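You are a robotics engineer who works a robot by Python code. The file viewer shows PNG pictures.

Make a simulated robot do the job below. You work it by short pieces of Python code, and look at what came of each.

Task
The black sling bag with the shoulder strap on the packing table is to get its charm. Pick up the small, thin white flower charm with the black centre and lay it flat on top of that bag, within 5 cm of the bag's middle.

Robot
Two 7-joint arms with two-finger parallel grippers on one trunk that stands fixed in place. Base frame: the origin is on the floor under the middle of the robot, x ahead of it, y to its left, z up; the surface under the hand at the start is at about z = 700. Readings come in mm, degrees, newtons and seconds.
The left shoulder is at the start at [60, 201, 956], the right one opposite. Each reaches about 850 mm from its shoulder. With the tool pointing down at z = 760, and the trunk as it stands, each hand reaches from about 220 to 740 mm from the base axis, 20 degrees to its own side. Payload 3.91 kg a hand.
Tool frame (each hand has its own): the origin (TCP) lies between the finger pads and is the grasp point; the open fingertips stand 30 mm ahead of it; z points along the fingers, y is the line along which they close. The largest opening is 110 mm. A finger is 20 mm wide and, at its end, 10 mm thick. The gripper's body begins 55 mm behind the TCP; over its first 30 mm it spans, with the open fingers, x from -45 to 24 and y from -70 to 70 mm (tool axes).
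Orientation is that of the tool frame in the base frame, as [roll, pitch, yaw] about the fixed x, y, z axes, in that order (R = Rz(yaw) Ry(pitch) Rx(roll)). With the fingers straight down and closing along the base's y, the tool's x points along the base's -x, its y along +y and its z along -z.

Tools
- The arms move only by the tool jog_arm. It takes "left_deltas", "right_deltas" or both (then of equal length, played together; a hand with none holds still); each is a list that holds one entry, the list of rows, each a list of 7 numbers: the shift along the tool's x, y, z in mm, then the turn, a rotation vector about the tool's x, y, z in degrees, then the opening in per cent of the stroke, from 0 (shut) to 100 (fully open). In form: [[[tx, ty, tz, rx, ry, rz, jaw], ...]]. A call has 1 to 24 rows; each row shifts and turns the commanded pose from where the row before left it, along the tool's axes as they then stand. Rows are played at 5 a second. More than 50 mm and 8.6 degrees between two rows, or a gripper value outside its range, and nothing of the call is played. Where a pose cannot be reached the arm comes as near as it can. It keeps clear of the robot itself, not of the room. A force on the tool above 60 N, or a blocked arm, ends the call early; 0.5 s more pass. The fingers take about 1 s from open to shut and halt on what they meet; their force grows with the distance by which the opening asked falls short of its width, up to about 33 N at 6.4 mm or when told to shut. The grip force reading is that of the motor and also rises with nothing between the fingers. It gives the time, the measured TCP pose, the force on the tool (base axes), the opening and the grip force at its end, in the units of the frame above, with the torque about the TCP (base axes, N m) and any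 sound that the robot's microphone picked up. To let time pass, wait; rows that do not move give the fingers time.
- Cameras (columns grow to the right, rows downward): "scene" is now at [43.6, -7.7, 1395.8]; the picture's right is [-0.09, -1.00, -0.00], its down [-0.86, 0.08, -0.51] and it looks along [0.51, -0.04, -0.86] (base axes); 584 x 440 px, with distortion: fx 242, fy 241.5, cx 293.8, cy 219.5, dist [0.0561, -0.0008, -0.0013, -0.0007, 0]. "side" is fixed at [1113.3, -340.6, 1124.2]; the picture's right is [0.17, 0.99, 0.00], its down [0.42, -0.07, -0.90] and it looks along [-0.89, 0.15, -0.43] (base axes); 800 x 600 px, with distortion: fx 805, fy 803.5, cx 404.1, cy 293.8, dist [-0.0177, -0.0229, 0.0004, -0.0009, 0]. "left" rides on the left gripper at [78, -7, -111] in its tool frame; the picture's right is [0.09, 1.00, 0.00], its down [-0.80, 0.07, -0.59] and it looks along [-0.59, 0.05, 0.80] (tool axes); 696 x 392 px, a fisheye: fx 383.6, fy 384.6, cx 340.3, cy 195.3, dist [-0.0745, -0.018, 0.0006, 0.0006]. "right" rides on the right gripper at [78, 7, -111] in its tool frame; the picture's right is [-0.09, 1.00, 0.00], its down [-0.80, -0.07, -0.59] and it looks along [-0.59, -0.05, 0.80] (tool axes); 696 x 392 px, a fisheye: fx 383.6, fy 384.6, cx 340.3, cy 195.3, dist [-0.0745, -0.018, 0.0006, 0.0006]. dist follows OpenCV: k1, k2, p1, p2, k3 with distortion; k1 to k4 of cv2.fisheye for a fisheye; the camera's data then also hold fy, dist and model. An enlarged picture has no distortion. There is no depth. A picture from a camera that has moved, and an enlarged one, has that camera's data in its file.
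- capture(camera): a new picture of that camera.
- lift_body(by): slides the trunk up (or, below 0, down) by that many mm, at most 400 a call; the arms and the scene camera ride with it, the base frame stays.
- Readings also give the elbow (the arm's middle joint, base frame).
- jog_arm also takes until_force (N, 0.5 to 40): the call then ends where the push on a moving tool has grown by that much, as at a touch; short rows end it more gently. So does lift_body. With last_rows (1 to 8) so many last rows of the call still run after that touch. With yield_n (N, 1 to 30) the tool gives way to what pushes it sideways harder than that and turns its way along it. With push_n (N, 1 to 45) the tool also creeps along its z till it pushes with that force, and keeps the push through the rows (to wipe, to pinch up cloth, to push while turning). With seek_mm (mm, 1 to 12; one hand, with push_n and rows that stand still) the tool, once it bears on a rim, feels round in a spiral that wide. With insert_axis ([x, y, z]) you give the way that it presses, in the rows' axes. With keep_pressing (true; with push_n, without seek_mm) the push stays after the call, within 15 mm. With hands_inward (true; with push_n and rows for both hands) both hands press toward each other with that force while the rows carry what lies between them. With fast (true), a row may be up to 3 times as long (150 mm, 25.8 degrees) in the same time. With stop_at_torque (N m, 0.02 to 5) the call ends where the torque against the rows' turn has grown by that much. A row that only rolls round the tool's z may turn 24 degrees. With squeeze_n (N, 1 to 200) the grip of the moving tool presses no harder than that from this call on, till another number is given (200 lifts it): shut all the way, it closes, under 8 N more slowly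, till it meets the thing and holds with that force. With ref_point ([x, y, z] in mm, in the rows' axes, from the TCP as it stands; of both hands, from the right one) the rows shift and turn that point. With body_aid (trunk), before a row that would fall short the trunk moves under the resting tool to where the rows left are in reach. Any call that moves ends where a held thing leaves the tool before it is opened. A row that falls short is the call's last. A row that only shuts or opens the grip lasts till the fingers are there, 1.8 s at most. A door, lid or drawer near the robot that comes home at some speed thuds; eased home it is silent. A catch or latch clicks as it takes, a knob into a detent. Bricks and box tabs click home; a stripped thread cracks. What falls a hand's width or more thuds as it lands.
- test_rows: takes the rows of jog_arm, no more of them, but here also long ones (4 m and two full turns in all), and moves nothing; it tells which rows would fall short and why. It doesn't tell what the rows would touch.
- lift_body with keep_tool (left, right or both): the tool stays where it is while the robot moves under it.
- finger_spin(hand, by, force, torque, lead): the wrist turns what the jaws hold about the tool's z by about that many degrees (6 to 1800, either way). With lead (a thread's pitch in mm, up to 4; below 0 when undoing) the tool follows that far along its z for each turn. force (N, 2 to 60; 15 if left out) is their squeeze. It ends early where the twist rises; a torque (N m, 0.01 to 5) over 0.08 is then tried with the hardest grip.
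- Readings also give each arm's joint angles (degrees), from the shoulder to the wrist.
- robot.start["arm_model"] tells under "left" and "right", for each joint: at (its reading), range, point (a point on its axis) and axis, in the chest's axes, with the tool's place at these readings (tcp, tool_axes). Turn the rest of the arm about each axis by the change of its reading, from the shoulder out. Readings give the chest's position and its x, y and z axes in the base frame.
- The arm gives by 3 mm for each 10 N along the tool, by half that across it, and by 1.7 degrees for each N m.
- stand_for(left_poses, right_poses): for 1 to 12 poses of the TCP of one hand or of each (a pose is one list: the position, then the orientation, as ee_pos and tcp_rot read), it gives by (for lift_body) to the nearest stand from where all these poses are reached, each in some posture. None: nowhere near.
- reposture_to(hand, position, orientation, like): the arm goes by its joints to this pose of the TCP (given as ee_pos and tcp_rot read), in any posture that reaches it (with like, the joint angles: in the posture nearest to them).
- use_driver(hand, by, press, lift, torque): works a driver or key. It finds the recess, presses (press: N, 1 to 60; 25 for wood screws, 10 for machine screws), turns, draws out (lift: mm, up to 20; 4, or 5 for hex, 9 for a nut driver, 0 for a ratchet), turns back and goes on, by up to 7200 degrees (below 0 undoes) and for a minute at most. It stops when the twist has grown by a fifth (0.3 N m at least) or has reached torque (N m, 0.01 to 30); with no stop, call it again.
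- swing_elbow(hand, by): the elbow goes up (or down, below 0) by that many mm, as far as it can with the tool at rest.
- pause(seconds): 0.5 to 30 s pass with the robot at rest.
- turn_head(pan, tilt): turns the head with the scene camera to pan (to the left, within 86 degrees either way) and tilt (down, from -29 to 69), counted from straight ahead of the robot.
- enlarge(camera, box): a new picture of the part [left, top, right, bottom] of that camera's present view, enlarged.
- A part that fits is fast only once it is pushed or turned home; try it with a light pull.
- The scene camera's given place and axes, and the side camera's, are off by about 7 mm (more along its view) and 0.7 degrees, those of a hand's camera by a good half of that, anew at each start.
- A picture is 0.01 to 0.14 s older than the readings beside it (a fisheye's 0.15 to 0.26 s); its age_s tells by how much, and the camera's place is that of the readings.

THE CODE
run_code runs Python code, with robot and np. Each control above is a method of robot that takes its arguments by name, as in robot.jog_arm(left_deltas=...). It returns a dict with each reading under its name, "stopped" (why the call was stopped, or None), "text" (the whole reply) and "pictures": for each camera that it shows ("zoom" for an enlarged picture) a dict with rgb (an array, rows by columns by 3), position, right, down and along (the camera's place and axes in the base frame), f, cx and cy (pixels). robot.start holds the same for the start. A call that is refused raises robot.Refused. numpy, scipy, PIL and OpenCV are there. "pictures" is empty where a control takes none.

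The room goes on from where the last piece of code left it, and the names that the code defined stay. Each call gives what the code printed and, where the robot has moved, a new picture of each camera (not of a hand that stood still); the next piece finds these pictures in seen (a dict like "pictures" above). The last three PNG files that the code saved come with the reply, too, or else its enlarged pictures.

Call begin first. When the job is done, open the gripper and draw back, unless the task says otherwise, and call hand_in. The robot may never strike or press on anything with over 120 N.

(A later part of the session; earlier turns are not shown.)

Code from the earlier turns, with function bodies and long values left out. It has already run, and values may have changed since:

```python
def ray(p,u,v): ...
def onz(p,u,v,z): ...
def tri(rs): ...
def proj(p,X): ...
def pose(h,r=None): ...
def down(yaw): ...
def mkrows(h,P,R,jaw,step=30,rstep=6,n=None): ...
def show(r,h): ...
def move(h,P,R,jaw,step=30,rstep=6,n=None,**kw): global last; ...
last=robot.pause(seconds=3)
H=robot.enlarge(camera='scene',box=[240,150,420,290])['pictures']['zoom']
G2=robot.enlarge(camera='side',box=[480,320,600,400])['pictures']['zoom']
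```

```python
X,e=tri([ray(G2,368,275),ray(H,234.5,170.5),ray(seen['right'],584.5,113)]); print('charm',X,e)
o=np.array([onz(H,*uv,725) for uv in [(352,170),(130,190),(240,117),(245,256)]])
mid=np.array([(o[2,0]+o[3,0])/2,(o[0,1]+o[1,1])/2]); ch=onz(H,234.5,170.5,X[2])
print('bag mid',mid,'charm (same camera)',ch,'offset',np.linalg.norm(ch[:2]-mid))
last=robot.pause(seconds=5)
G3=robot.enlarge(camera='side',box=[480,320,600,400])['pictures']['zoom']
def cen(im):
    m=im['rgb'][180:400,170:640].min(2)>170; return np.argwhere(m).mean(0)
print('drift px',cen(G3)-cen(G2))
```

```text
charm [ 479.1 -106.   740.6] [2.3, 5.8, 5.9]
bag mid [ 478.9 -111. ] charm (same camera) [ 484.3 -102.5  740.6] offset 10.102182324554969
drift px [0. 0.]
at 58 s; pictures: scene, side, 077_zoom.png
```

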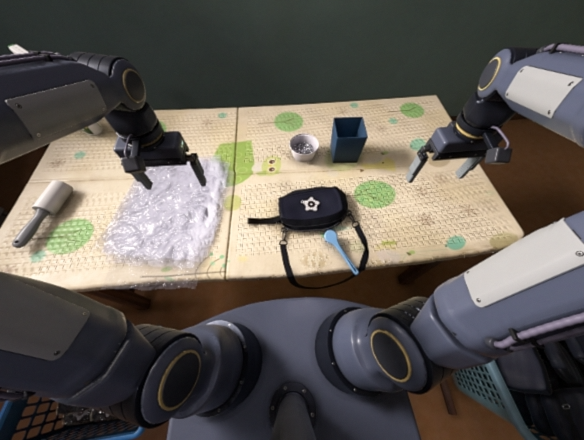

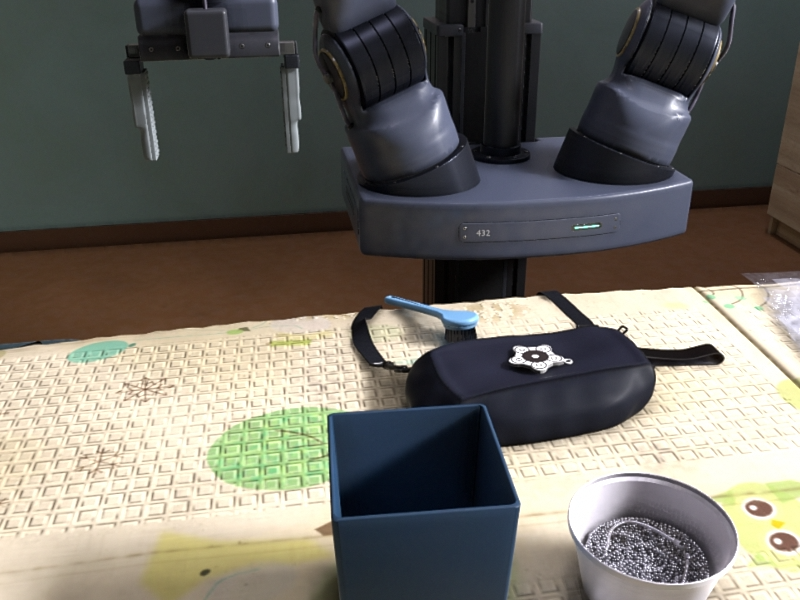

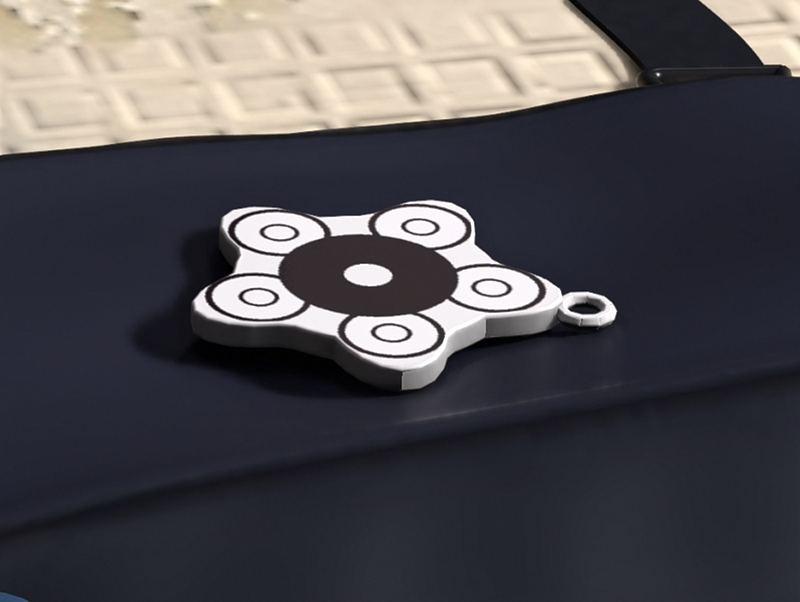

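Request:
hand_in()

```text
Handed in.
```

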